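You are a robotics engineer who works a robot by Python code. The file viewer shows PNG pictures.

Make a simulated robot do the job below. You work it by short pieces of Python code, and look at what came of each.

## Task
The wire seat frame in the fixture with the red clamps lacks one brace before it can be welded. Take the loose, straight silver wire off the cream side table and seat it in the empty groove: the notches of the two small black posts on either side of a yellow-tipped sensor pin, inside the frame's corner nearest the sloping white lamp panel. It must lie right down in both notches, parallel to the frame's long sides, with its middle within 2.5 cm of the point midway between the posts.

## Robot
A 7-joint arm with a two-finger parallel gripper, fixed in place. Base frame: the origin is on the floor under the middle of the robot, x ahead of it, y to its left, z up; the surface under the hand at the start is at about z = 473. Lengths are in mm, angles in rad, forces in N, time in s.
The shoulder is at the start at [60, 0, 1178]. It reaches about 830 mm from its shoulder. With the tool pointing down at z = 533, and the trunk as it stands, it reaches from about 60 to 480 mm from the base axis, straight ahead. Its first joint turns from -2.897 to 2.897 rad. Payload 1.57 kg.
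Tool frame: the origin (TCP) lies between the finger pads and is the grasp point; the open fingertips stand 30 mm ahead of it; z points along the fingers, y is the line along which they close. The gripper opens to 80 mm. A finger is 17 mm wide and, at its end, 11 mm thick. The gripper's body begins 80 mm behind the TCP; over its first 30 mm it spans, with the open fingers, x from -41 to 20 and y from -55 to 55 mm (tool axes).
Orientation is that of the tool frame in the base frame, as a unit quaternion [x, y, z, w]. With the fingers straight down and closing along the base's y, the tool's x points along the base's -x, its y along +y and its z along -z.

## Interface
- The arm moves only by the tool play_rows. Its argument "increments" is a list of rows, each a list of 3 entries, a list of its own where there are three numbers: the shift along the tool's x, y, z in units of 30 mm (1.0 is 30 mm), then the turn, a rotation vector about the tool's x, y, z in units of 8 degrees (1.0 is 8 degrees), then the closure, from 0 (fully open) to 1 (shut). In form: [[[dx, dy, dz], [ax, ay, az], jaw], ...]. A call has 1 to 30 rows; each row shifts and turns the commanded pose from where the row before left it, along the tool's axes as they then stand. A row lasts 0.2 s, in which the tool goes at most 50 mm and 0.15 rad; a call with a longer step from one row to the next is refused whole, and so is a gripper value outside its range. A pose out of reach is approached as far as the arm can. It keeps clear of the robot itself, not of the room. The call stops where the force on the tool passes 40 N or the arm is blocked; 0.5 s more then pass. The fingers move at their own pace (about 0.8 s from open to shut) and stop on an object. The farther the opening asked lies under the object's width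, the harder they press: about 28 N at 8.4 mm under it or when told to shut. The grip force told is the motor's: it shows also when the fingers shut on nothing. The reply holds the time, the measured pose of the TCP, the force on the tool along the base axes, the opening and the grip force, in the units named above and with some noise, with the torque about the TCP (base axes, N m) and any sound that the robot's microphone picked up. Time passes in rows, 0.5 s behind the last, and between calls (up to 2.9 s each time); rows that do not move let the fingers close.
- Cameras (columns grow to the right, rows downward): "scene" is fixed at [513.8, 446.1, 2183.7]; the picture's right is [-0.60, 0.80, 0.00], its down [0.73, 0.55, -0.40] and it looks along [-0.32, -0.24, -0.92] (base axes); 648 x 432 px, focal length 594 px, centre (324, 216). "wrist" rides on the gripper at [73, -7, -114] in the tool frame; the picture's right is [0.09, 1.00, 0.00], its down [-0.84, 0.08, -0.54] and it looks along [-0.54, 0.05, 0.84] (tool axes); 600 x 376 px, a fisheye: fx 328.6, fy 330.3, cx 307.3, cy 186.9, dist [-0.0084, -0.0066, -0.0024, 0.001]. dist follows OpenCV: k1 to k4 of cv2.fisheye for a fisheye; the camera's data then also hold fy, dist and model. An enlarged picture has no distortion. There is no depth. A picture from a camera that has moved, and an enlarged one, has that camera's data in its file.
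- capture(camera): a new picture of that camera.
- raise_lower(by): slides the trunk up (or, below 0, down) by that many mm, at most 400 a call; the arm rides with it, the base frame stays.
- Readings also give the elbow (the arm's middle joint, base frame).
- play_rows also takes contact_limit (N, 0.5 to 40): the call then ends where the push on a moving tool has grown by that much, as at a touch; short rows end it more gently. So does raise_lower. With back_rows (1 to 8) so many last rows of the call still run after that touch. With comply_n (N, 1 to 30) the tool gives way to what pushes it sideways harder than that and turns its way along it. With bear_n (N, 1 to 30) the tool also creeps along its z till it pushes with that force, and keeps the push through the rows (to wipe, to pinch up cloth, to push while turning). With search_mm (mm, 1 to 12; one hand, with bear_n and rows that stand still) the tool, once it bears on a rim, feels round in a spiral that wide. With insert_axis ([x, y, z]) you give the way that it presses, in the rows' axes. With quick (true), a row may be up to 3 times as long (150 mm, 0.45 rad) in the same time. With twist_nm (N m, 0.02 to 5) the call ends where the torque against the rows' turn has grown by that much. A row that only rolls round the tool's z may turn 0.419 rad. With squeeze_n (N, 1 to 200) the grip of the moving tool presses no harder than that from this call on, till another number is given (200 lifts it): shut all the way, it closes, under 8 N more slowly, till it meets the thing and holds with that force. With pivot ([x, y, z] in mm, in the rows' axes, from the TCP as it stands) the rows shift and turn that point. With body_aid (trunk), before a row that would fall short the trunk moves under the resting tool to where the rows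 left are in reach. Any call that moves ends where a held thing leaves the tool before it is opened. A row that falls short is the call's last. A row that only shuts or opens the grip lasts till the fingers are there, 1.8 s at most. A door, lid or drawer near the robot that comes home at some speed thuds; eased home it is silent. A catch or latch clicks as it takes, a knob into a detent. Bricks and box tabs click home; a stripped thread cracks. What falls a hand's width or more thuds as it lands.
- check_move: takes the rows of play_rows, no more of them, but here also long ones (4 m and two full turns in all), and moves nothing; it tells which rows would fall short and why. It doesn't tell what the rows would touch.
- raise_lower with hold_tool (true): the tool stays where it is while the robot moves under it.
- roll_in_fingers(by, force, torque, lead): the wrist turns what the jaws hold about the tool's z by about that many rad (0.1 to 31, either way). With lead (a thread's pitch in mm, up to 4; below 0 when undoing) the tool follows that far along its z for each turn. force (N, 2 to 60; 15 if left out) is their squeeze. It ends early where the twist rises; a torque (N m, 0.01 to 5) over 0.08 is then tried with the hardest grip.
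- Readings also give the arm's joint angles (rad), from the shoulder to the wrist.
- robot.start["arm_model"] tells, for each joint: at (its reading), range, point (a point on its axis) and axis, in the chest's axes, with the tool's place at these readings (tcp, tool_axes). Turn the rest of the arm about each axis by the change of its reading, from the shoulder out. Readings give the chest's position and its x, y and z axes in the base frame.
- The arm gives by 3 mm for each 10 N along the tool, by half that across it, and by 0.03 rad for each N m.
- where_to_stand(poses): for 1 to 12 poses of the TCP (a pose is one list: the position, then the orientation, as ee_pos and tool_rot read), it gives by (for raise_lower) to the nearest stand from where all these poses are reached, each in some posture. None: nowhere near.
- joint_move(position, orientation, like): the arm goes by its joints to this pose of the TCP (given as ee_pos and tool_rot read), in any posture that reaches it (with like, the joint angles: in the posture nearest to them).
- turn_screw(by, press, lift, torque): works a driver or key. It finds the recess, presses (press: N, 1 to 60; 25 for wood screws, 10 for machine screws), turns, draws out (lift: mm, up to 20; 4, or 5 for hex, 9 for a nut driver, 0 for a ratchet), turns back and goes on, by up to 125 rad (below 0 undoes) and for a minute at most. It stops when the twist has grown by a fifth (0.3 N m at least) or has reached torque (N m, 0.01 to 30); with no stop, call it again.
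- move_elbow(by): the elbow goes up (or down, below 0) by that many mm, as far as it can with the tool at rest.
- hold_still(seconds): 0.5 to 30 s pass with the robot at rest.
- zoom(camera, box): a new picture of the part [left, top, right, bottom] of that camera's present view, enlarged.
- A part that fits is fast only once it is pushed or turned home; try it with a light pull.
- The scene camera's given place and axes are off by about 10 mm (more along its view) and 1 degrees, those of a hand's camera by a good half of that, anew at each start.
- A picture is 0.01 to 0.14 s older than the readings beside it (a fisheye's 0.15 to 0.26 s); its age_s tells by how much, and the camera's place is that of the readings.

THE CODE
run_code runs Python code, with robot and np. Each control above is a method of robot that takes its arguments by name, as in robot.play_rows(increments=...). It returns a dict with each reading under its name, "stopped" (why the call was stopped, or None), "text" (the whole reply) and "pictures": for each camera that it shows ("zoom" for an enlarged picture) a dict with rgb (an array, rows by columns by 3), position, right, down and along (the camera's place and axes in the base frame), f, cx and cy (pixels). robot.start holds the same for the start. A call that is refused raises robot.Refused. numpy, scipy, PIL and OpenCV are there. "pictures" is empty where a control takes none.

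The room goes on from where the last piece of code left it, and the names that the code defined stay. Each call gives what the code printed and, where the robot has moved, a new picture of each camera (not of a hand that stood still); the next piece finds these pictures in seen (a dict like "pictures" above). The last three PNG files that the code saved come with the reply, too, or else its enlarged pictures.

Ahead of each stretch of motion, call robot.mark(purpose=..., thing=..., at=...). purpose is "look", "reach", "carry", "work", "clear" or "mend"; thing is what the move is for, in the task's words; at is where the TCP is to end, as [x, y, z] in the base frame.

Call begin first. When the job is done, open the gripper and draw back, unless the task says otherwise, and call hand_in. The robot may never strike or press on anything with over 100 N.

Request:
begin()

```text
The code runs in /workdir/runs/start0.
t: 0.0
ee_pos: [230.2, 439.8, 1152.2]
tool_rot: [0.0, 1.0, -0.001, 0.0]
contact_force: [1.0, -0.5, -0.2]
ft_torque: [-0.04, 0.0, -0.02]
opening: 80.0
gripper_force: 0.0
joint angles: [-1.859, 1.768, 1.164, 1.316, -1.672, -2.011, 0.48]
elbow: [4.3, 289.2, 1249.5]
trunk travel left (down, up): [-553.0, 437.0]
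chest position: [-0.1, -0.4, 1177.6]
chest axes: [[1.0, 0.0004, 0.0], [-0.0004, 1.0, 0.0], [0.0, 0.0, 1.0]]
at 0 s; pictures: scene, wrist
```

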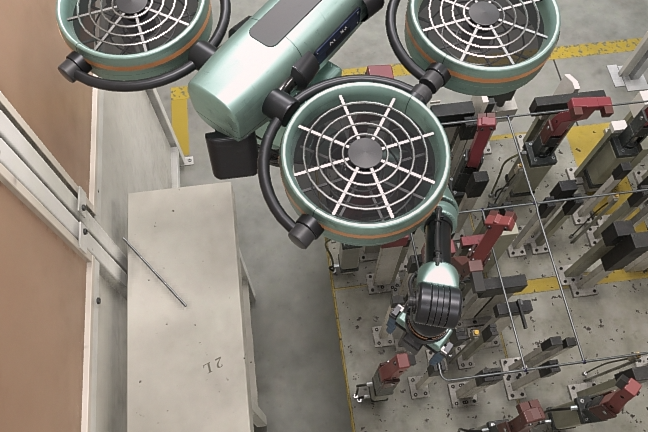

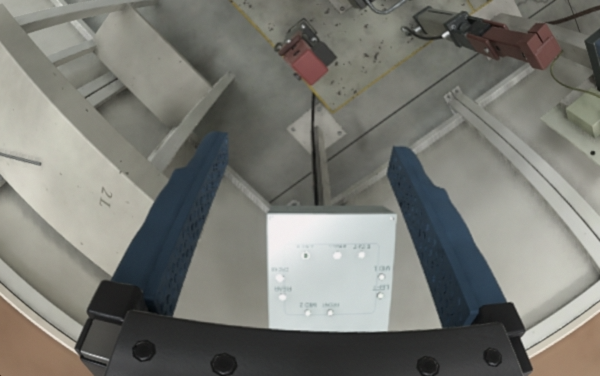

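```python
import json
s=robot.start
print(s.keys())
for k,v in s.items():
    if k not in('pictures','text'): print(k,v)
for c,p in s['pictures'].items():
    print(c,{k:v for k,v in p.items() if k!='rgb'})
from PIL import Image
z=robot.zoom(camera='scene',box=[324,216,648,432]);
print({k:v for k,v in z['pictures']['zoom'].items() if k!='rgb'}, z['pictures']['zoom']['rgb'].shape)
z1=robot.zoom(camera='scene',box=[100,220,235,320])
z2=robot.zoom(camera='scene',box=[420,290,560,400])
```

```text
dict_keys(['stopped', 'text', 't', 'ee_pos', 'tool_rot', 'contact_force', 'ft_torque', 'opening', 'gripper_force', 'joint angles', 'elbow', 'trunk travel left (down, up)', 'chest position', 'chest axes', 'pictures', 'arm_model'])
stopped None
t 0.0
ee_pos [230.2, 439.8, 1152.2]
tool_rot [0.0, 1.0, -0.001, 0.0]
contact_force [1.0, -0.5, -0.2]
ft_torque [-0.04, 0.0, -0.02]
opening 80.0
gripper_force 0.0
joint angles [-1.859, 1.768, 1.164, 1.316, -1.672, -2.011, 0.48]
elbow [4.3, 289.2, 1249.5]
trunk travel left (down, up) [-553.0, 437.0]
chest position [-0.1, -0.4, 1177.6]
chest axes [[1.0, 0.0004, 0.0], [-0.0004, 1.0, 0.0], [0.0, 0.0, 1.0]]
arm_model {'at': [-1.85947, 1.76749, 1.16361, 1.3165, -1.67185, -2.0101, 0.47979], 'range': [[-2.86234, 2.86234], [-1.15192, 2.16421], [-2.56563, 2.56563], [0.03491, 2.56563], [-2.86234, 2.86234], [-2.00713, 2.00713], [-3.00197, 3.00197]], 'point': [[60.0, 0.0, 90.0], [60.0, 0.0, 0.0], [34.9, 84.6, 17.6], [3.5, 287.7, 70.4], [65.6, 353.9, 113.9], [229.4, 439.1, 200.6], [229.4, 439.1, 130.6]], 'axis': [[0.0, 0.0, -1.0], [0.9586, 0.2847, 0.0], [-0.2792, 0.9401, 0.1954], [0.3285, 0.2848, -0.9005], [0.803, 0.4177, 0.425], [0.4615, -0.8871, -0.0001], [-0.0002, 0.0, -1.0]], 'slides': [False, False, False, False, False, False, False], 'tcp': [229.4, 439.1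, -24.4], 'tool_axes': [[-1.0, 0.0001, 0.0002], [0.0001, 1.0, 0.0], [-0.0002, 0.0, -1.0]]}
scene {'position': array([ 513.8,  446.1, 2183.7]), 'right': array([-0.6038,  0.7971,  0.    ]), 'down': array([ 0.7312,  0.5539, -0.3982]), 'along': array([-0.3174, -0.2405, -0.9173]), 'f': 593.5, 'cx': 324.0, 'cy': 216.0, 'age_s': 0.105}
wrist {'position': array([ 156.2,  433. , 1266. ]), 'right': array([-9.230e-02,  9.957e-01, -7.000e-04]), 'down': array([0.8374, 0.078 , 0.5409]), 'along': array([ 0.5387,  0.0493, -0.8411]), 'f': 328.6, 'cx': 307.3, 'cy': 186.9, 'fy': 330.3, 'dist': array([-0.0084, -0.0066, -0.0024,  0.001 ]), 'model': 'fisheye', 'age_s': 0.199}
{'position': array([ 513.8,  446.1, 2183.7]), 'right': array([-0.6038,  0.7971,  0.    ]), 'down': array([ 0.7312,  0.5539, -0.3982]), 'along': array([-0.3174, -0.2405, -0.9173]), 'f': 1186.9, 'cx': 0.0, 'cy': 0.0, 'age_s': 0.105} (432, 648, 3)
at 0 s; pictures: 002_zoom.png, 003_zoom.png, 004_zoom.png
```

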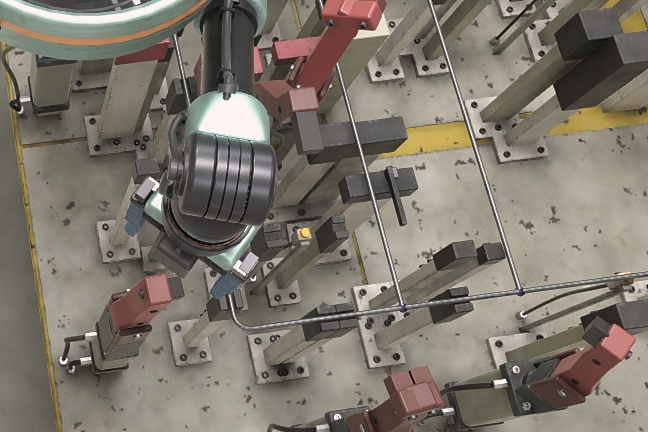

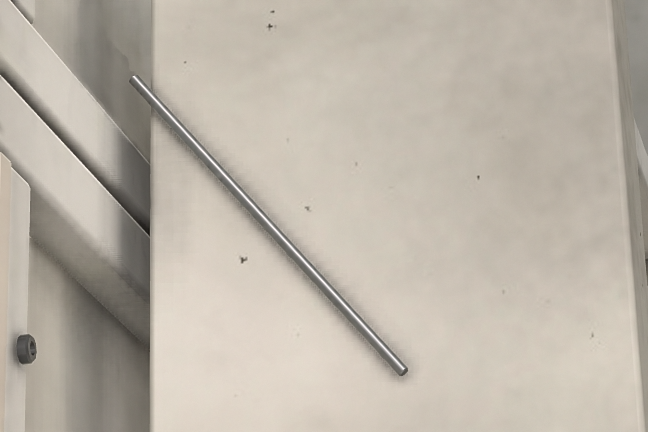

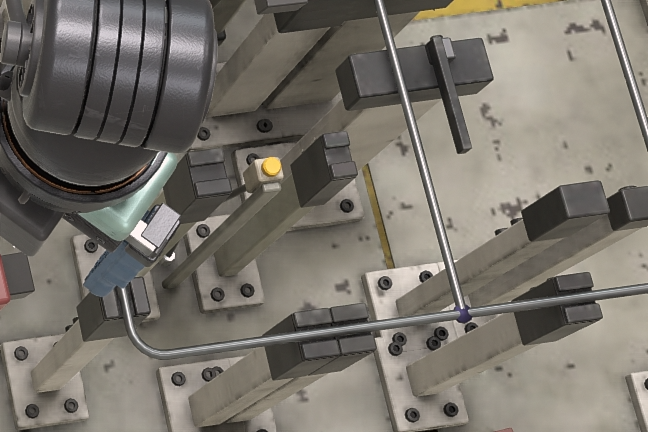

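```python
z3=robot.zoom(camera='scene',box=[440,305,521,359])
z4=robot.zoom(camera='scene',box=[432,60,648,300])
z5=robot.zoom(camera='wrist',box=[0,0,300,250])
for z in (z1,z2,z3,z5): print({k:v for k,v in z['pictures']['zoom'].items() if k!='rgb'}, z['pictures']['zoom']['rgb'].shape)
```

```text
{'position': array([ 513.8,  446.1, 2183.7]), 'right': array([-0.6038,  0.7971,  0.    ]), 'down': array([ 0.7312,  0.5539, -0.3982]), 'along': array([-0.3174, -0.2405, -0.9173]), 'f': 2563.7, 'cx': 1000.1, 'cy': -17.3, 'age_s': 0.105} (432, 648, 3)
{'position': array([ 513.8,  446.1, 2183.7]), 'right': array([-0.6038,  0.7971,  0.    ]), 'down': array([ 0.7312,  0.5539, -0.3982]), 'along': array([-0.3174, -0.2405, -0.9173]), 'f': 2330.7, 'cx': -327.9, 'cy': -290.6, 'age_s': 0.105} (432, 648, 3)
{'position': array([ 513.8,  446.1, 2183.7]), 'right': array([-0.6038,  0.7971,  0.    ]), 'down': array([ 0.7312,  0.5539, -0.3982]), 'along': array([-0.3174, -0.2405, -0.9173]), 'f': 4747.6, 'cx': -928.0, 'cy': -712.0, 'age_s': 0.105} (432, 648, 3)
{'position': array([ 156.2,  433. , 1266. ]), 'right': array([-9.230e-02,  9.957e-01, -7.000e-04]), 'down': array([0.8374, 0.078 , 0.5409]), 'along': array([ 0.5387,  0.0493, -0.8411]), 'f': 344.8, 'cx': 607.5, 'cy': 433.4, 'age_s': 0.199} (600, 600, 3)
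at 0 s; pictures: 005_zoom.png, 006_zoom.png, 007_zoom.png
```

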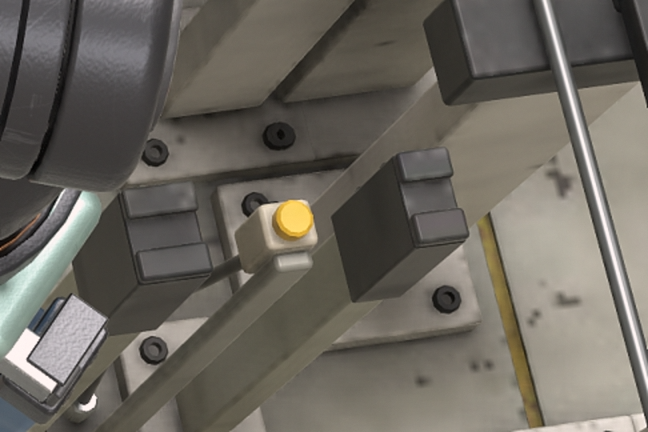

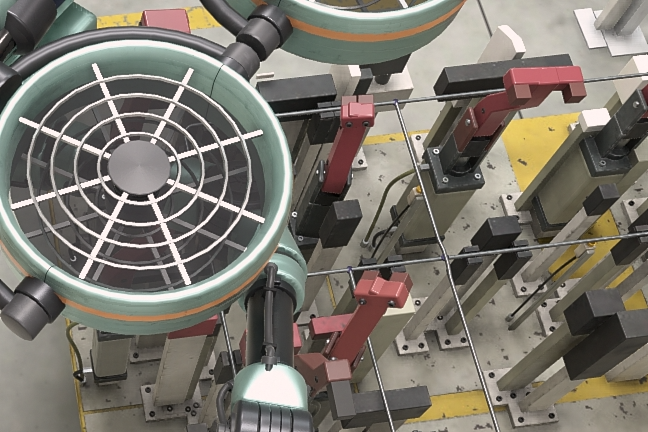

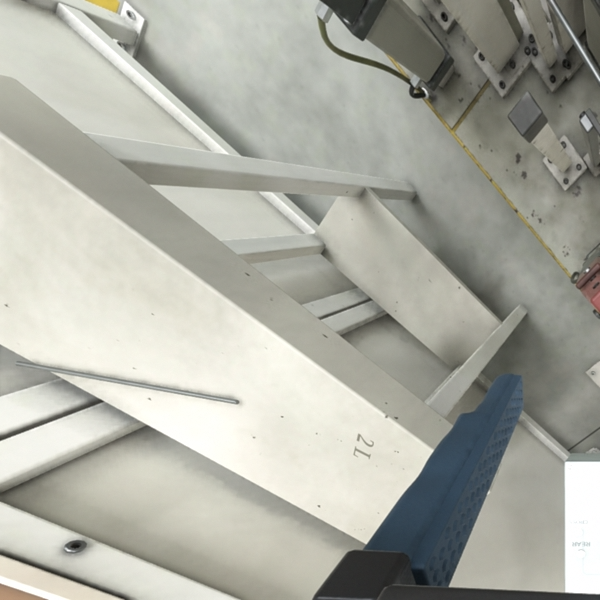

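```python
import cv2
from scipy.spatial.transform import Rotation as Rot
def ray(p,u,v):
    if p.get('model')=='fisheye':
        K=np.array([[p['f'],0,p['cx']],[0,p['fy'],p['cy']],[0,0,1.]])
        x,y=cv2.fisheye.undistortPoints(np.array([[[u,v]]],float),K,np.array(p['dist'],float))[0,0]
    else:
        x=(u-p['cx'])/p['f'];y=(v-p['cy'])/p['f']
    d=np.array(p['along'])+x*np.array(p['right'])+y*np.array(p['down'])
    return np.array(p['position'],float),d/np.linalg.norm(d)
def tri(*rays):
    A=np.zeros((3,3));b=np.zeros(3)
    for o,d in rays:
        M=np.eye(3)-np.outer(d,d);A+=M;b+=M@o
    x=np.linalg.solve(A,b)
    return x,[float(np.linalg.norm(np.cross(x-o,d))) for o,d in rays]
def atz(r,z):
    o,d=r;return o+d*(z-o[2])/d[2]
def proj(p,X):
    r=np.array(X,float)-p['position'];x,y,z=r@p['right'],r@p['down'],r@p['along']
    if p.get('model')=='fisheye':
        rr=np.hypot(x,y);th=np.arctan2(rr,z);k=p['dist'];td=th*(1+k[0]*th**2+k[1]*th**4+k[2]*th**6+k[3]*th**8)
        return np.array([p['cx']+p['f']*td*x/rr,p['cy']+p['fy']*td*y/rr])
    return np.array([p['cx']+p['f']*x/z,p['cy']+p['f']*y/z])
Z=lambda z:z['pictures']['zoom']
np.set_printoptions(precision=2,suppress=True)
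a,b=Z(z1),Z(z5)
print(tri(ray(a,133,78),ray(b,17,363)))
print(tri(ray(a,404,372),ray(b,238,402)))
print(tri(ray(a,243,260),ray(b,154,398)))
print(tri(ray(a,478,177),ray(b,181,315)))
z6=robot.zoom(camera='wrist',box=[0,120,120,220])
z7=robot.zoom(camera='wrist',box=[240,0,420,120])
z8=robot.zoom(camera='scene',box=[340,330,460,410])
```

```text
(array([ 382.53, -250.28,  871.07]), [11.65988712477393, 11.659887124773961])
(array([417.04, -23.35, 861.56]), [10.139047412116103, 10.139047412116236])
(array([ 423.22, -134.6 ,  858.46]), [9.781755582752899, 9.781755582752924])
(array([312.34, -69.91, 836.02]), [4.380827854422003, 4.3808278544220265])
at 0 s; pictures: 008_zoom.png, 009_zoom.png, 010_zoom.png
```

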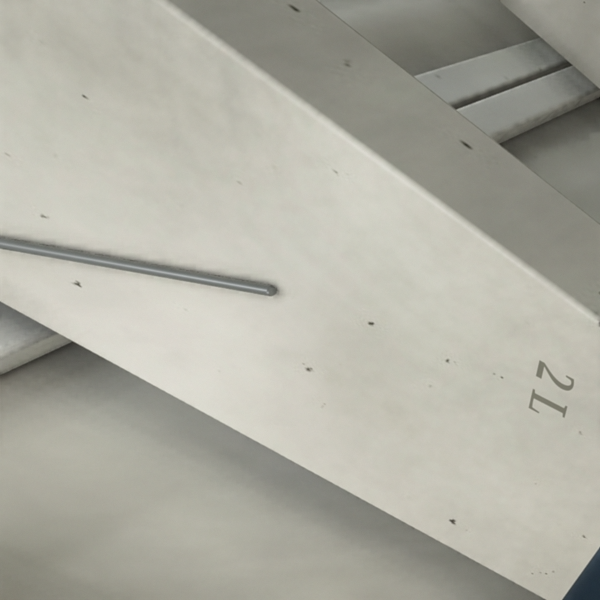

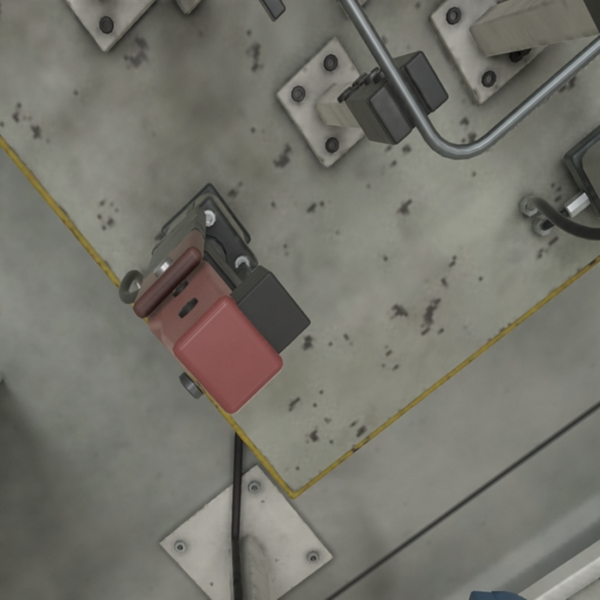

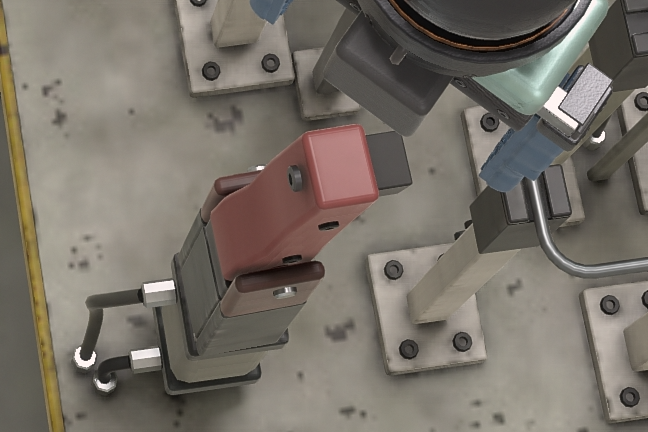

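```python
S0=robot.start['pictures']['scene'];W0=robot.start['pictures']['wrist']
print('fence foot',atz(ray(S0,178,162),0), 'table corners',[atz(ray(S0,*q),860) for q in [(128,193),(231,181),(127,430),(252,430)]])
a,b=Z(z8),Z(z7)
for p,q in [((393,270),(298,93)),((409,349),(331,145)),((609,305),(453,16)),((630,397),(488,78)),((305,132),(174,350)),((379,199),(283,365)),((320,208),(233,413)),((563,263),(458,152))]:
    print(tri(ray(a,*p),ray(b,*q)))
print('tips',proj(a,[230.2,485.3,1122.2]),proj(a,[230.2,394.3,1122.2]), proj(W0,[230.2,479.8,1122.2]),proj(W0,[230.2,399.8,1122.2]))
for zz in (800,850,900): print(zz,[atz(ray(Z(z3),*q),zz) for q in [(166,230),(294,217),(432,195)]])
def Rdown(deg):
    t=np.radians(deg);x=np.array([np.cos(t),np.sin(t),0]);z=np.array([0,0,-1.]);return Rot.from_matrix(np.c_[x,np.cross(z,x),z])
def rows_from(p0,R0,poses,jaws):
    rows=[];p=np.array(p0,float);R=R0
    if np.isscalar(jaws): jaws=[jaws]*len(poses)
    for (q,Q),j in zip(poses,jaws):
        d=R.inv().apply(np.array(q)-p)/30; r=(R.inv()*Q).as_rotvec()/np.radians(8)
        rows.append([d.tolist(),r.tolist(),float(j)]);p=np.array(q,float);R=Q
    return rows
def bez(P,t):
    P=[np.array(p,float) for p in P]
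    while len(P)>1: P=[a*(1-t)+b*t for a,b in zip(P[:-1],P[1:])]
    return P[0]
def ease(t): return 0.5*t+0.5*(3*t*t-2*t**3)
p0=np.array(robot.start['ee_pos']);R0=Rot.from_quat(robot.start['tool_rot'])
n=18
poses=[(bez([p0,[420,200,1150],[402,-120,1030]],ease((i+1)/n)),Rdown(180-99*ease((i+1)/n))) for i in range(n)]
rows=rows_from(p0,R0,poses,np.linspace(0,0.5,n))
print(max(np.linalg.norm(r[0])*30 for r in rows),max(np.linalg.norm(r[1])*8 for r in rows))
print(robot.check_move(increments=rows)['text'])
print(robot.check_move(increments=rows+rows_from(*poses[-1],[([400,-137,890],Rdown(81))],0.5))['text'])
print(robot.where_to_stand(poses=[[400,-137,890]+Rdown(81).as_quat().tolist(),[130,490,850]+Rdown(134).as_quat().tolist(),[130,490,1050]+Rdown(134).as_quat().tolist()]))
```

```text
fence foot [ -69.62 -760.87    0.  ] table corners [array([ 299.02, -324.76,  860.  ]), array([ 120.01, -143.42,  860.  ]), array([696.81,  65.09, 860.  ]), array([538.13, 274.56, 860.  ])]
(array([138.56, 501.21, 305.99]), [3.0825921791084645, 3.0825921791083264])
(array([173.31, 532.32, 327.83]), [2.335080325376802, 2.335080325376665])
(array([ 76.43, 616.3 , 300.68]), [3.7315176945816524, 3.7315176945814725])
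(array([116.82, 650.12, 324.39]), [3.8855934051058694, 3.885593405105795])
(array([233.41, 425.6 , 900.02]), [2.8006167192339966, 2.800616719234005])
(array([236.22, 465.49, 893.3 ]), [0.9605843646016118, 0.9605843646017558])
(array([254.41, 448.42, 899.59]), [1.3783666716927927, 1.3783666716927743])
(array([165.77, 554.64, 699.5 ]), [3.7016917642788223, 3.701691764279019])
tips [529.08 104.9 ] [300.56 -59.85] [385.89 162.8 ] [227.2  149.66]
800 [array([ 81.25, 519.82, 800.  ]), array([ 55.35, 547.67, 800.  ]), array([ 25.34, 576.56, 800.  ])]
850 [array([ 96.88, 517.16, 850.  ]), array([ 71.92, 544.  , 850.  ]), array([ 42.99, 571.84, 850.  ])]
900 [array([112.51, 514.49, 900.  ]), array([ 88.49, 540.33, 900.  ]), array([ 60.64, 567.13, 900.  ])]
41.64436702135784 6.85802469135805
would fall short: row 1, 2, 3, 4, 5, 6 (row 1: the arm would meet the robot's body; short by 7.0 mm and 0.017 rad; another posture of the arm reaches the last pose; with body_aid the robot looks for a place from which the rows are in reach)
would fall short: row 1, 2, 3, 4, 5, 6, 7, 8, 9, 10, 11, 12, 13, 14, 15, 16, 17, 18, 19 (row 1: the arm would meet the robot's body; short by 7.0 mm and 0.017 rad; another posture of the arm reaches the last pose; with body_aid the robot looks for a place from which the rows are in reach)
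{'stopped': None, 'text': 'by: 0.0', 'by': 0.0, 'pictures': {}}
at 0 s; pictures: scene, wrist
```

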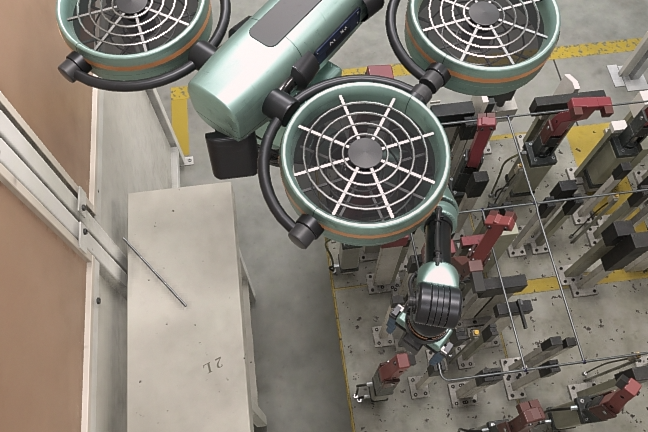

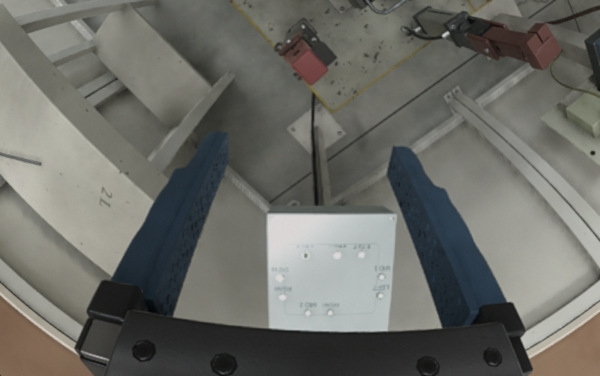

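```python
from scipy.optimize import least_squares
def corr(p,dr,dt):
    q=dict(p);R=Rot.from_rotvec(dr)
    for k in('right','down','along'): q[k]=R.apply(p[k])
    q['position']=np.array(p['position'])+dt
    return q
pairs=[(Z(z8),p,Z(z7),q) for p,q in [((393,270),(298,93)),((409,349),(331,145)),((609,305),(453,16)),((630,397),(488,78)),((305,132),(174,350)),((379,199),(283,365)),((320,208),(233,413))]]
pairs+=[(Z(z1),(133,78),Z(z5),(17,363)),(Z(z1),(404,372),Z(z6),(273,290)),(Z(z1),(243,260),Z(z6),(77,284)),(Z(z1),(307,208),Z(z6),(44,216)),(Z(z1),(478,177),Z(z6),(85,97))]
def res(x):
    r=list(x[:3]/0.017)+list(x[3:6]/10)
    for a,p,b,q in pairs:
        (o1,d1),(o2,d2)=ray(corr(a,x[:3],x[3:6]),*p),ray(b,*q)
        n=np.cross(d1,d2);r.append((o1-o2)@n/np.linalg.norm(n)/3)
    r+=list((proj(corr(Z(z8),x[:3],x[3:6]),[230.2,485.3,1122.2])-np.array([503,178]))/10)
    return r
sol=least_squares(res,np.zeros(6));xs=sol.x;print(np.degrees(xs[:3]),xs[3:],sol.fun)
SC=lambda p:corr(p,xs[:3],xs[3:6])
for a,p,b,q in pairs: print(tri(ray(SC(a),*p),ray(b,*q)))
for ctrl in ([[250,430,1060],[440,220,1030]],[[280,430,1050],[440,220,1020]],[[240,440,1020],[440,260,1010]]):
    n=20
    poses=[(bez([p0]+ctrl+[[410,-110,1010]],ease((i+1)/n)),Rdown(180-99*ease((i+1)/n))) for i in range(n)]
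    rows=rows_from(p0,R0,poses,np.linspace(0,0.5,n))
    print(max(np.linalg.norm(r[0])*30 for r in rows),robot.check_move(increments=rows+rows_from(*poses[-1],[([410,-137,860],Rdown(81))],0.5))['text'])
```

```text
[-0.55  0.57  0.29] [-11.06   6.72   0.27] [-0.57  0.59  0.3  -1.11  0.67  0.03 -0.24 -0.51 -0.04 -0.21  0.58  0.23
  0.62 -0.19  0.18 -0.02  0.1   0.1   0.1  -0.9 ]
(array([142.01, 487.33, 471.07]), [0.3580604937395827, 0.358060493739549])
(array([170.92, 515.6 , 474.73]), [0.7692627459831051, 0.7692627459829207])
(array([ 88.71, 586.48, 471.52]), [0.06462141677818187, 0.06462141677814126])
(array([120.75, 619.64, 469.54]), [0.31020551557697756, 0.3102055155768401])
(array([221.69, 423.47, 955.25]), [0.8652458978069448, 0.8652458978068672])
(array([224.19, 459.39, 950.15]), [0.34597747341627166, 0.34597747341622337])
(array([240.74, 444.14, 951.23]), [0.9331167909239297, 0.9331167909239522])
(array([ 371.66, -251.21,  876.91]), [0.28728282523054255, 0.28728282523066484])
(array([403.4 , -20.25, 872.77]), [0.2699262180131126, 0.2699262180131804])
(array([ 410.23, -131.19,  872.35]), [0.025669212039580586, 0.0256692120394956])
(array([ 368.13, -124.68,  871.46]), [0.15446411706843283, 0.15446411706867305])
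(array([298.73, -63.36, 871.16]), [0.1546473118358467, 0.15464731183584396])
45.863415932422285 every row is in reach
45.40277158378342 every row is in reach
47.43513989453261 every row is in reach
at 0 s; pictures: scene, wrist
```

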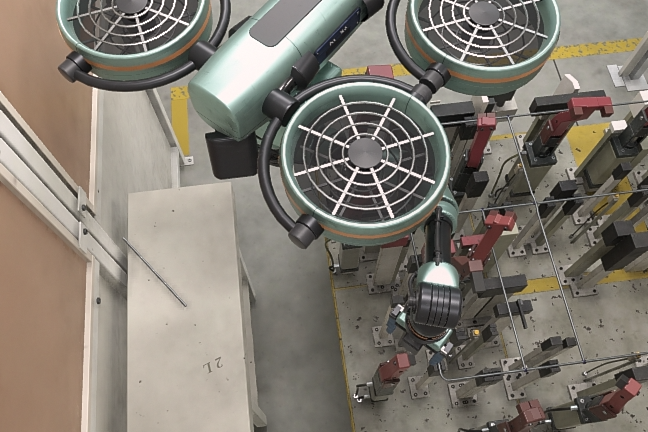

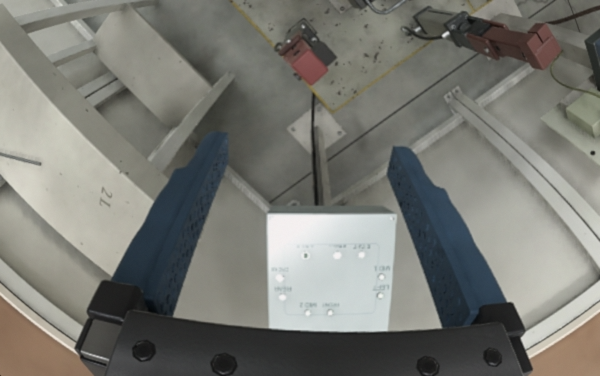

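```python
n=20
tgt=[396,-70,1005]
poses=[(bez([p0,[265,425,1070],[440,200,1050],tgt],ease((i+1)/n)),Rdown(180-97.8*ease((i+1)/n))) for i in range(n)]
rows=rows_from(p0,R0,poses,np.linspace(0,0.6,n))
c=robot.check_move(increments=rows)['text'];print(c)
if c.startswith('every'):
    robot.mark(purpose='reach',thing='loose silver wire',at=[388,-136,904])
    r1=robot.play_rows(increments=rows);print(r1['text'])
    cmd=poses[-1]
```

```text
every row is in reach
t: 4.5
ee_pos: [394.6, -71.9, 1004.8]
tool_rot: [0.752, 0.659, 0.001, 0.001]
contact_force: [-0.1, 0.5, 0.3]
ft_torque: [-0.01, 0.03, 0.01]
opening: 32.1
gripper_force: 0.1
joint angles: [-0.86, 1.726, 1.487, 2.119, -1.745, -1.562, 0.438]
elbow: [278.0, 204.2, 1229.7]
joints allow a turn about the tool's z of: [2.443, -2.443]
trunk travel left (down, up): [-553.0, 437.0]
chest position: [0.4, 1.0, 1179.5]
chest axes: [[1.0, 0.0, 0.0001], [0.0, 1.0, 0.0], [-0.0001, 0.0, 1.0]]
at 4 s; pictures: scene, wrist
```

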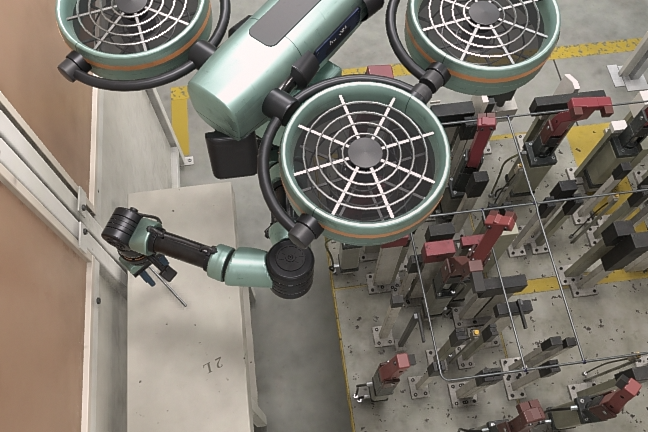

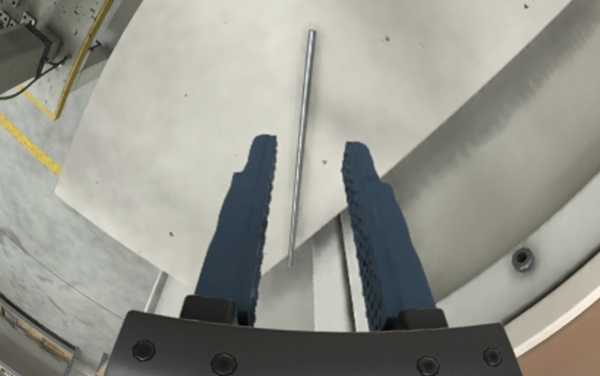

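```python
c1=robot.capture(camera='wrist');W1=c1['pictures']['wrist'];print(c1['text'],{k:v for k,v in W1.items() if k!='rgb'})
z9=robot.zoom(camera='wrist',box=[250,10,400,160])
z10=robot.zoom(camera='wrist',box=[230,125,385,280])
z11=robot.zoom(camera='scene',box=[415,285,565,385])
for z in (z9,z10,z11): print({k:v for k,v in Z(z).items() if k!='rgb'})
```

```text
taken {'position': array([ 398.9,    1.7, 1118.7]), 'right': array([ 1.  , -0.04,  0.  ]), 'down': array([-0.03, -0.84,  0.54]), 'along': array([-0.02, -0.54, -0.84]), 'f': 328.6, 'cx': 307.3, 'cy': 186.9, 'fy': 330.3, 'dist': array([-0.01, -0.01, -0.  ,  0.  ]), 'model': 'fisheye', 'age_s': 0.216}
{'position': array([ 398.9,    1.7, 1118.7]), 'right': array([ 1.  , -0.04,  0.  ]), 'down': array([-0.03, -0.84,  0.54]), 'along': array([-0.02, -0.54, -0.84]), 'f': 1123.8, 'cx': 227.8, 'cy': 691.7, 'age_s': 0.216}
{'position': array([ 398.9,    1.7, 1118.7]), 'right': array([ 1.  , -0.04,  0.  ]), 'down': array([-0.03, -0.84,  0.54]), 'along': array([-0.02, -0.54, -0.84]), 'f': 1213.2, 'cx': 299.0, 'cy': 237.8, 'age_s': 0.216}
{'position': array([ 513.8,  446.1, 2183.7]), 'right': array([-0.6,  0.8,  0. ]), 'down': array([ 0.73,  0.55, -0.4 ]), 'along': array([-0.32, -0.24, -0.92]), 'f': 2563.7, 'cx': -393.1, 'cy': -298.1, 'age_s': 0.089}
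at 4 s; pictures: 023_zoom.png, 024_zoom.png, 025_zoom.png
```

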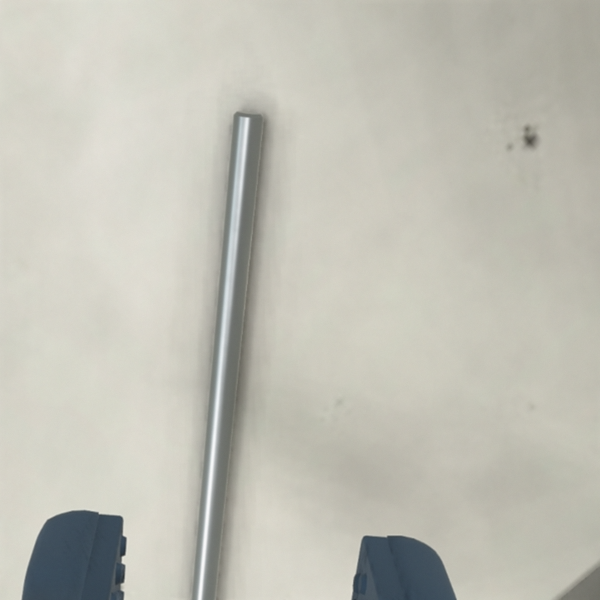

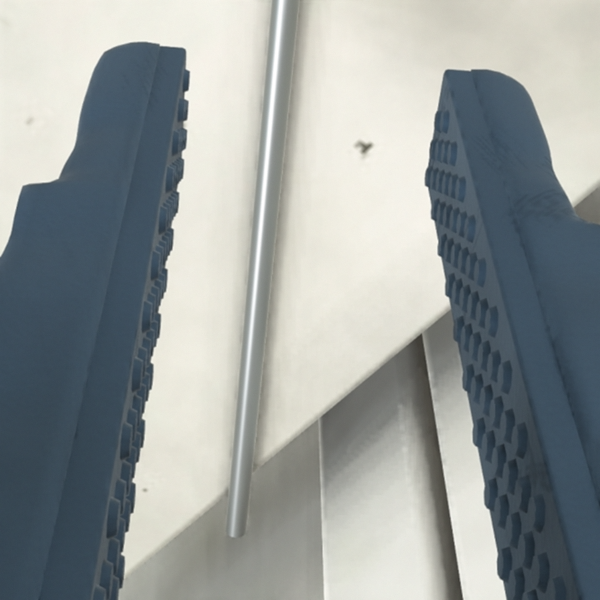

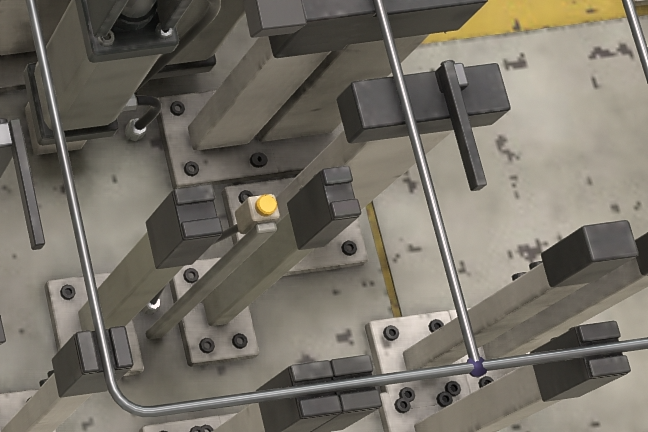

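```python
def meta(p): return {k:v for k,v in p.items() if k!='rgb'}
def wcorr(p,x):
    M=np.c_[p['right'],p['down'],p['along']]
    return corr(p,M@x[:3],M@x[3:6])
def pose(r): return np.array(r['ee_pos'],float),Rot.from_quat(r['tool_rot'])
# nominal mount from start
pp,RR=pose(r1)
print('mount',RR.inv().apply(W1['position']-pp),R0.inv().apply(W0['position']-p0))
np.set_printoptions(precision=4)
print(RR.inv().apply([W1['right'],W1['down'],W1['along']]),R0.inv().apply([W0['right'],W0['down'],W0['along']]))
np.set_printoptions(precision=2)
mp=(RR.inv().apply(W1['position']-pp)+R0.inv().apply(W0['position']-p0))/2
mA=(RR.inv().apply([W1['right'],W1['down'],W1['along']])+R0.inv().apply([W0['right'],W0['down'],W0['along']]))/2
def intool(p):
    q=meta(p);q['position']=mp;q['right'],q['down'],q['along']=mA;return q
obs={}
def add(name,kind,p,uv,sig=None):
    obs.setdefault(name,[]).append((kind,meta(p),np.array(uv,float),sig or (p['f']/593*0.4 if kind=='s' else p['f']/329*0.5)))
names=['b1','b2','b3','b4','c1','c2','c3','wf','wn','m1','m2','m3']
for nm,(a,p,b,q) in zip(names,pairs): add(nm,'s',a,p);add(nm,'w',b,q)
add('wn','w',Z(z9),(248,114));add('wf','w',Z(z10),(236,531));add('m1','w',Z(z10),(364,148));add('m3','w',W1,(186,123))
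add('m4','w',Z(z9),(529,138));add('m4','w',Z(z6),(309,369))
tipobs=[(intool(Z(z10)),(185,48),-1),(intool(Z(z10)),(445,70),1),(intool(Z(z9)),(122,516),-1),(intool(Z(z9)),(363,536),1)]
def BA(extra=None,verbose=True):
    nm=list(obs)
    X0=[tri(*[ray(SC(p) if k=='s' else p,*uv) for k,p,uv,s in obs[n]])[0] for n in nm]
    def res(x):
        r=list(x[:3]/0.012)+list(x[3:6]/10)+list(x[6:9]/0.007)+list(x[9:12]/4)
        P={n:x[13+3*i:16+3*i] for i,n in enumerate(nm)}
        for n in nm:
            for k,p,uv,s in obs[n]:
                q=corr(p,x[:3],x[3:6]) if k=='s' else wcorr(p,x[6:12])
                r+=list((proj(q,P[n])-uv)/s)
        for p,uv,sg in tipobs: r+=list((proj(wcorr(p,x[6:12]),[7.5,sg*x[12],30])-uv)/np.array([2,12]))
        r.append((x[12]-16.8)/0.7)
        zs=np.array([P[n][2] for n in nm if n[0]=='m']+[P['wn'][2]-3,P['wf'][2]-3]);r+=list((zs-zs.mean())/0.3)
        zs=np.array([P[n][2] for n in nm if n[0]=='b']);r+=list((zs-zs.mean())/1)
        r+=list((proj(corr(Z(z8),x[:3],x[3:6]),[230.2,485.3,1122.2])-np.array([503,178]))/10)
        if extra: r+=extra(P)
        return np.array(r)
    sol=least_squares(res,np.r_[xs,np.zeros(6),16.8,np.ravel(X0)],x_scale=np.r_[[.01]*3,[10]*3,[.01]*3,[10]*3,1,[10]*3*len(nm)],loss='soft_l1')
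    x=sol.x;P={n:x[13+3*i:16+3*i] for i,n in enumerate(nm)}
    sd=np.sqrt(np.diag(np.linalg.inv(sol.jac.T@sol.jac)))
    if verbose:
        print('scene',np.degrees(x[:3]),x[3:6],'wrist',np.degrees(x[6:9]),x[9:12],x[12],'cost',sol.cost, 'max',np.abs(sol.fun).max())
        for i,n in enumerate(nm): print(n,P[n],sd[13+3*i:16+3*i],[np.round((proj(corr(p,x[:3],x[3:6]) if k=='s' else wcorr(p,x[6:12]),P[n])-uv)/s,1).tolist() for k,p,uv,s in obs[n]])
    return x,P
x,P=BA()
d=P['wn']-P['wf'];print((P['wn']+P['wf'])/2,np.linalg.norm(d),np.degrees(np.arctan2(d[1],d[0])))
```

```text
mount [  73.55   -5.08 -113.9 ] [  74.     -7.03 -113.79]
[[ 0.0926  0.9957  0.0015]
 [-0.8384  0.0787 -0.5391]
 [-0.537   0.0487  0.8421]] [[ 0.0923  0.9957 -0.0013]
 [-0.8374  0.0769 -0.5411]
 [-0.5387  0.051   0.841 ]]
scene [-0.49  0.69  0.02] [-7.96  4.28  5.05] wrist [0.04 0.1  0.54] [-2.77  1.5  -1.95] 17.105036187407734 cost 58.99134992681072 max 53.295934645849954
b1 [142.2  488.87 481.27] [ 3.15  1.75 15.22] [[0.2, -0.1], [-0.1, 0.2]]
b2 [170.92 517.02 481.33] [ 3.18  2.05 15.19] [[-0.4, 0.1], [0.2, -0.2]]
b3 [ 89.74 587.86 481.34] [ 3.74  3.07 15.24] [[0.2, 0.2], [-0.2, -0.1]]
b4 [122.05 620.35 481.27] [ 3.66  3.44 15.2 ] [[-0.1, -0.1], [0.2, 0.1]]
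c1 [221.5  423.1  958.51] [1.58 0.51 5.18] [[0.3, 0.2], [-0.2, -0.0]]
c2 [224.3  458.74 952.91] [1.73 0.66 5.25] [[-0.7, -0.3], [0.4, -0.0]]
c3 [240.67 443.67 954.17] [1.75 0.54 4.91] [[0.4, 0.2], [-0.2, 0.0]]
wf [ 367.86 -256.88  872.31] [1.02 2.2  3.96] [[-0.4, -0.5], [0.7, -0.1], [-0.4, 0.4]]
wn [400.91 -22.16 872.21] [0.39 1.54 3.95] [[0.5, 0.5], [-0.3, 0.8], [-0.2, 0.1]]
m1 [ 407.14 -135.16  869.29] [0.55 1.93 3.96] [[-0.0, -0.1], [0.3, -0.1], [-0.0, 0.2]]
m2 [ 364.88 -127.62  869.22] [0.78 1.86 3.96] [[0.3, 0.3], [-0.3, 0.2]]
m3 [295.41 -66.43 869.23] [0.6  1.59 3.94] [[-0.3, -0.2], [-1.7, -0.6], [1.0, -53.3]]
m4 [457.75 -29.46 869.3 ] [0.61 1.79 3.96] [[-0.1, 0.2], [0.4, 0.1]]
[ 384.39 -139.52  872.26] 237.03479697376247 81.98627893692618
at 4 s; pictures: none, as the robot has not moved
```

```python
print(r1['pictures'].keys(), c1.keys())
if 'wrist' in r1['pictures']: print(RR.inv().apply(r1['pictures']['wrist']['position']-pp), r1['pictures']['wrist']['position'])
print(seen['wrist']['position'],robot.capture(camera='wrist')['pictures']['wrist']['position'])
obs['m3'].pop()
mp=np.array([73.4,-7,-113.9])
tipobs=[(intool(Z(z10)),(185,48),-1),(intool(Z(z10)),(445,70),1),(intool(Z(z9)),(122,516),-1),(intool(Z(z9)),(363,536),1)]
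x,P=BA()
d=P['wn']-P['wf'];print((P['wn']+P['wf'])/2,np.linalg.norm(d),np.degrees(np.arctan2(d[1],d[0])))
print(proj(wcorr(W1,x[6:12]),P['m3']),proj(wcorr(Z(z10),x[6:12]),P['m2']))
g=Z(z9)['rgb'].astype(float).mean(2)
print(g[150,222:272].round())
z12=robot.zoom(camera='wrist',box=[110,10,260,160])
z13=robot.zoom(camera='scene',box=[440,310,512,358])
```

```text
dict_keys([]) dict_keys(['stopped', 'text', 'taken', 'pictures'])
[ 398.9    1.7 1118.7] [ 398.9    1.7 1118.7]
scene [-0.47  0.67  0.06] [-7.48  4.97  6.88] wrist [0.06 0.14 0.47] [-1.85  1.23 -1.27] 17.025637809390286 cost 4.744514517627812 max 1.1795429248404108
b1 [141.8  490.14 475.07] [ 3.25  1.76 15.25] [[0.2, -0.2], [-0.1, 0.2]]
b2 [170.67 518.48 475.15] [ 3.27  2.07 15.22] [[-0.4, 0.1], [0.3, -0.2]]
b3 [ 88.91 589.67 475.14] [ 3.84  3.1  15.28] [[0.2, 0.1], [-0.2, -0.0]]
b4 [121.39 622.37 475.08] [ 3.76  3.48 15.23] [[-0.1, -0.1], [0.1, 0.1]]
c1 [221.73 424.04 956.51] [1.62 0.51 5.38] [[0.3, 0.2], [-0.2, -0.0]]
c2 [224.5  459.82 950.88] [1.76 0.67 5.44] [[-0.7, -0.2], [0.4, -0.0]]
c3 [240.94 444.71 952.18] [1.8  0.54 5.09] [[0.4, 0.2], [-0.2, 0.0]]
wf [ 369.14 -257.73  870.51] [1.02 2.16 3.92] [[-0.6, -0.6], [0.5, -0.3], [-0.1, -0.0]]
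wn [401.91 -22.31 870.38] [0.38 1.49 3.9 ] [[0.5, 0.3], [-0.5, 0.6], [-0.1, -0.0]]
m1 [ 408.35 -135.65  867.46] [0.59 1.88 3.93] [[-0.1, -0.3], [0.0, -0.3], [0.2, -0.2]]
m2 [ 366.06 -127.98  867.42] [0.81 1.84 3.92] [[0.3, 0.3], [-0.2, 0.1]]
m3 [296.59 -66.01 867.44] [0.67 1.54 3.91] [[0.0, 0.3], [-0.1, -0.1]]
m4 [458.98 -29.58 867.47] [0.63 1.73 3.92] [[-0.0, 0.1], [0.2, -0.0]]
[ 385.52 -140.02  870.44] 237.6870685347682 82.07456320592259
[186.98  95.24] [182.83 126.44]
[182. 181. 178. 174. 171. 168. 166. 162. 150. 128. 120. 119. 121. 130.
 147. 177. 198. 199. 195. 200. 215. 230. 232. 209. 170. 137. 119. 112.
 110. 109. 108. 107. 108. 109. 109. 109. 111. 120. 122. 110. 114. 123.
 133. 140. 146. 151. 158. 160. 164. 168.]
at 4 s; pictures: 027_zoom.png, 028_zoom.png
```

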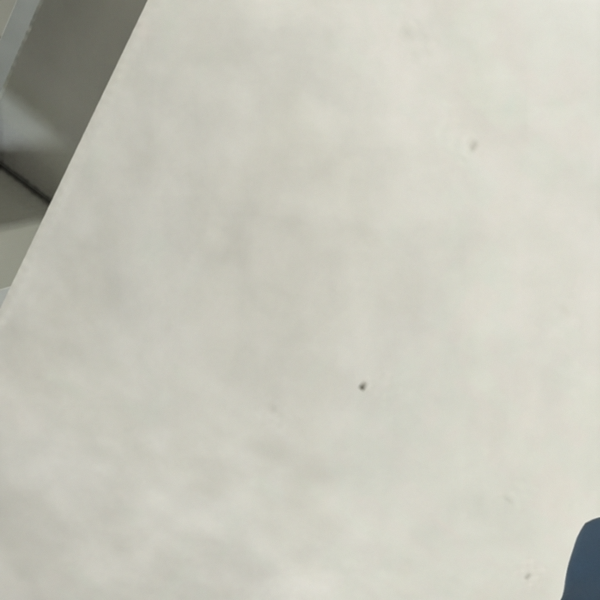

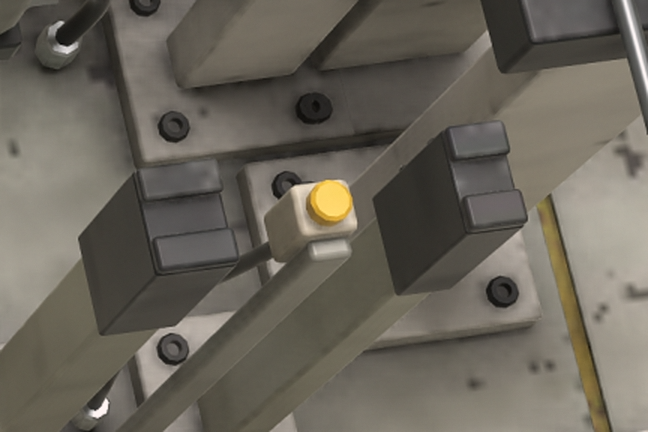

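```python
add('m3','w',Z(z12),(362,386))
def go(ctrl,deg0,deg1,n,jaw,**kw):
    global cmd
    poses=[(bez([cmd[0]]+ctrl,ease((i+1)/n)),Rdown(deg0+(deg1-deg0)*ease((i+1)/n))) for i in range(n)]
    rows=rows_from(*cmd,poses,jaw)
    c=robot.check_move(increments=rows)['text']
    if not c.startswith('every'): print(c);return None
    r=robot.play_rows(increments=rows,**kw);print(r['text']);cmd=poses[-1];return r
robot.mark(purpose='reach',thing='loose silver wire',at=[385.5,-140,899])
r2=go([[387,-130,975],[385.5,-140,922]],82.2,82.1,6,0.65)
c2=robot.capture(camera='wrist');W2=c2['pictures']['wrist'];print(meta(W2))
z14=robot.zoom(camera='wrist',box=[230,0,390,160])
z15=robot.zoom(camera='wrist',box=[210,130,410,330])
print(meta(Z(z14)),meta(Z(z15)))
```

```text
t: 6.2
ee_pos: [384.6, -139.7, 921.9]
tool_rot: [0.755, 0.656, 0.002, 0.0]
contact_force: [0.1, 0.5, -0.3]
ft_torque: [-0.04, 0.0, -0.01]
opening: 27.8
gripper_force: 0.1
joint angles: [-0.623, 1.613, 1.696, 2.08, -1.545, -1.443, 0.255]
elbow: [322.8, 148.1, 1187.9]
joints allow a turn about the tool's z of: [2.618, -3.316]
trunk travel left (down, up): [-553.0, 437.0]
chest position: [0.2, -0.1, 1178.5]
chest axes: [[1.0, 0.0, 0.0001], [0.0, 1.0, 0.0], [-0.0001, 0.0, 1.0]]
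{'position': array([ 389.7,  -68.2, 1034.8]), 'right': array([ 1.  , -0.05,  0.  ]), 'down': array([-0.04, -0.84,  0.54]), 'along': array([-0.03, -0.54, -0.84]), 'f': 328.6, 'cx': 307.3, 'cy': 186.9, 'fy': 330.3, 'dist': array([-0.01, -0.01, -0.  ,  0.  ]), 'model': 'fisheye', 'age_s': 0.204}
{'position': array([ 389.7,  -68.2, 1034.8]), 'right': array([ 1.  , -0.05,  0.  ]), 'down': array([-0.04, -0.84,  0.54]), 'along': array([-0.03, -0.54, -0.84]), 'f': 1046.8, 'cx': 289.3, 'cy': 685.4, 'age_s': 0.204} {'position': array([ 389.7,  -68.2, 1034.8]), 'right': array([ 1.  , -0.05,  0.  ]), 'down': array([-0.04, -0.84,  0.54]), 'along': array([-0.03, -0.54, -0.84]), 'f': 888.8, 'cx': 291.2, 'cy': 165.8, 'age_s': 0.204}
at 6 s; pictures: scene, wrist, 032_zoom.png, 033_zoom.png
```

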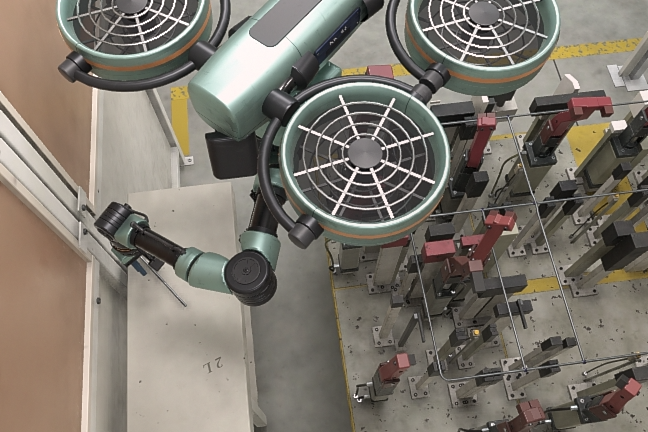

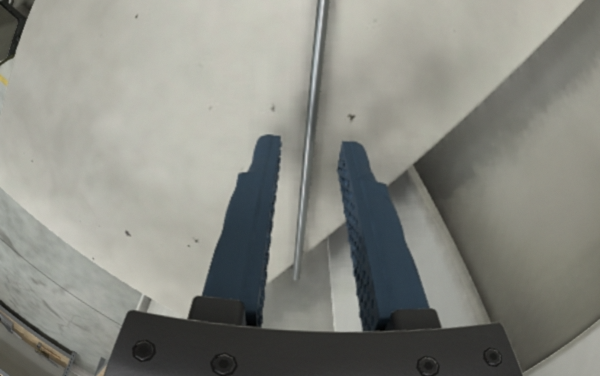

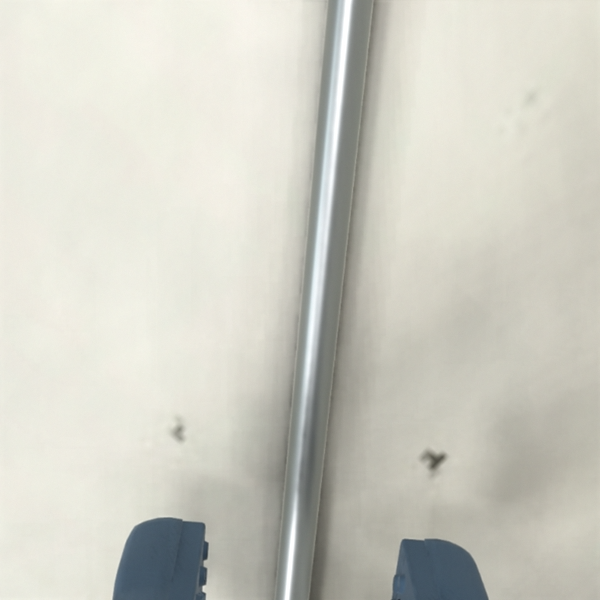

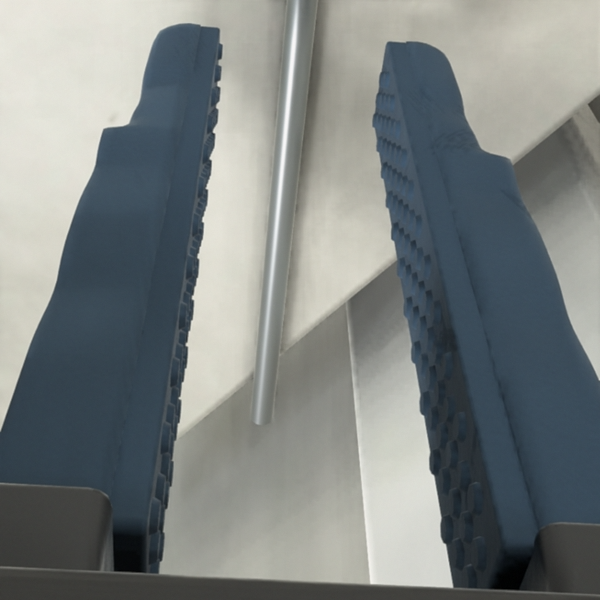

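```python
add('m1','w',Z(z14),(433,461));add('m2','w',Z(z14),(178,431));add('m3','w',W2,(136.5,17));add('wf','w',Z(z15),(262,418))
add('m5','w',W1,(171,234));add('m5','w',W2,(196,240.5))
x,P=BA()
d=P['wn']-P['wf'];print((P['wn']+P['wf'])/2,np.linalg.norm(d),np.degrees(np.arctan2(d[1],d[0])))
WC=lambda p:wcorr(p,x[6:12])
zw=P['wn'][2]
pp,RR=pose(r2)
for p,uv in [(Z(z14),(350,5)),(Z(z14),(322,300)),(Z(z14),(294,595)),(Z(z15),(262,418))]:
    X=atz(ray(WC(p),*uv),zw);print(X,RR.inv().apply(X-pp))
```

```text
scene [-0.33  1.2   0.68] [-1.08  5.03  4.7 ] wrist [ 0.53  0.67 -0.1 ] [-3.28  2.98 -7.2 ] 17.698433264504803 cost 125.5925003992752 max 100.81498991521426
b1 [132.59 489.97 479.16] [ 2.63  1.74 15.68] [[-0.0, -0.2], [0.1, 0.1]]
b2 [161.15 518.66 479.24] [ 2.62  2.03 15.66] [[-0.5, 0.1], [0.3, -0.3]]
b3 [ 78.28 589.02 479.2 ] [ 3.14  3.05 15.71] [[0.3, 0.0], [-0.3, 0.1]]
b4 [110.43 622.12 479.16] [ 3.    3.41 15.66] [[0.1, -0.2], [-0.0, 0.1]]
c1 [217.85 423.85 960.55] [1.39 0.5  4.96] [[0.2, 0.1], [-0.1, -0.0]]
c2 [220.11 459.77 954.92] [1.51 0.64 5.03] [[-0.5, -0.2], [0.3, -0.0]]
c3 [236.77 444.82 956.3 ] [1.53 0.54 4.78] [[0.4, 0.2], [-0.3, 0.0]]
wf [ 372.28 -251.79  875.81] [0.63 2.25 4.66] [[-1.0, -0.2], [0.5, 0.0], [0.2, -1.2], [-0.6, 0.9]]
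wn [401.63 -18.32 875.63] [0.4  1.55 4.66] [[0.1, -0.3], [-1.9, 0.5], [0.1, -0.5]]
m1 [ 409.72 -129.91  872.8 ] [0.33 1.94 4.68] [[-0.3, 0.0], [-0.1, 0.2], [0.7, -3.2], [-0.5, 0.5]]
m2 [ 367.33 -122.72  872.8 ] [0.3  1.79 4.67] [[0.5, 0.6], [0.2, 0.1], [-0.1, 0.3]]
m3 [296.73 -62.2  873.02] [0.65 1.35 4.64] [[0.7, -0.1], [0.3, -1.6], [1.3, -2.9], [0.0, 1.3]]
m4 [458.87 -24.83 872.66] [0.59 1.75 4.68] [[-0.1, -0.4], [-1.4, 0.7]]
m5 [ 302.   -214.16  872.76] [1.02 2.13 4.67] [[100.8, 6.7], [-1.0, -0.8]]
[ 386.96 -135.06  875.72] 235.30806658287835 82.83521700132451
[396.39 -64.57 875.63] [75.9   1.06 46.5 ]
[ 391.68 -102.23  875.63] [37.95  1.66 46.39]
[ 385.4  -152.53  875.63] [-12.73   2.46  46.24]
[ 372.51 -251.46  875.63] [-112.49    3.51   45.94]
at 6 s; pictures: none, as the robot has not moved
```

```python
del obs['m5']
np.set_printoptions(precision=4)
print(W2['position'],W2['along'],seen['wrist']['position'],seen['wrist']['along'])
def blob(p,uv,r=12):
    g=p['rgb'].astype(float).mean(2);u,v=int(round(uv[0])),int(round(uv[1]))
    for _ in range(3):
        s=g[v-r:v+r+1,u-r:u+r+1];w=np.median(s)-s;w=np.clip(w-0.3*w.max(),0,None)
        yy,xx=np.mgrid[v-r:v+r+1,u-r:u+r+1];c=np.array([(w*xx).sum(),(w*yy).sum()])/w.sum();u,v=int(round(c[0])),int(round(c[1]))
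    return c
print(blob(Z(z14),(433,461),22),blob(Z(z14),(178,431),22))
for i in range(3):
    z=robot.zoom(camera='wrist',box=[230,0,390,160]);print(Z(z)['position'],Z(z)['along'],blob(Z(z),(433,461),22),blob(Z(z),(178,431),22))
z16=z
np.set_printoptions(precision=2)
```

```text
[ 389.7  -68.2 1034.8] [-0.0259 -0.5395 -0.8416] [ 389.7  -68.2 1034.8] [-0.0259 -0.5395 -0.8416]
[434.4926 459.8283] [178.2875 432.276 ]
[ 389.7  -68.2 1034.8] [-0.0259 -0.5395 -0.8416] [434.4812 459.8184] [178.2751 432.2332]
[ 389.7  -68.2 1034.8] [-0.0259 -0.5395 -0.8416] [434.4693 459.8198] [178.3025 432.2637]
[ 389.7  -68.2 1034.8] [-0.0259 -0.5395 -0.8416] [434.4722 459.8264] [178.2704 432.2663]
at 6 s; pictures: 035_zoom.png, 036_zoom.png, 037_zoom.png
```

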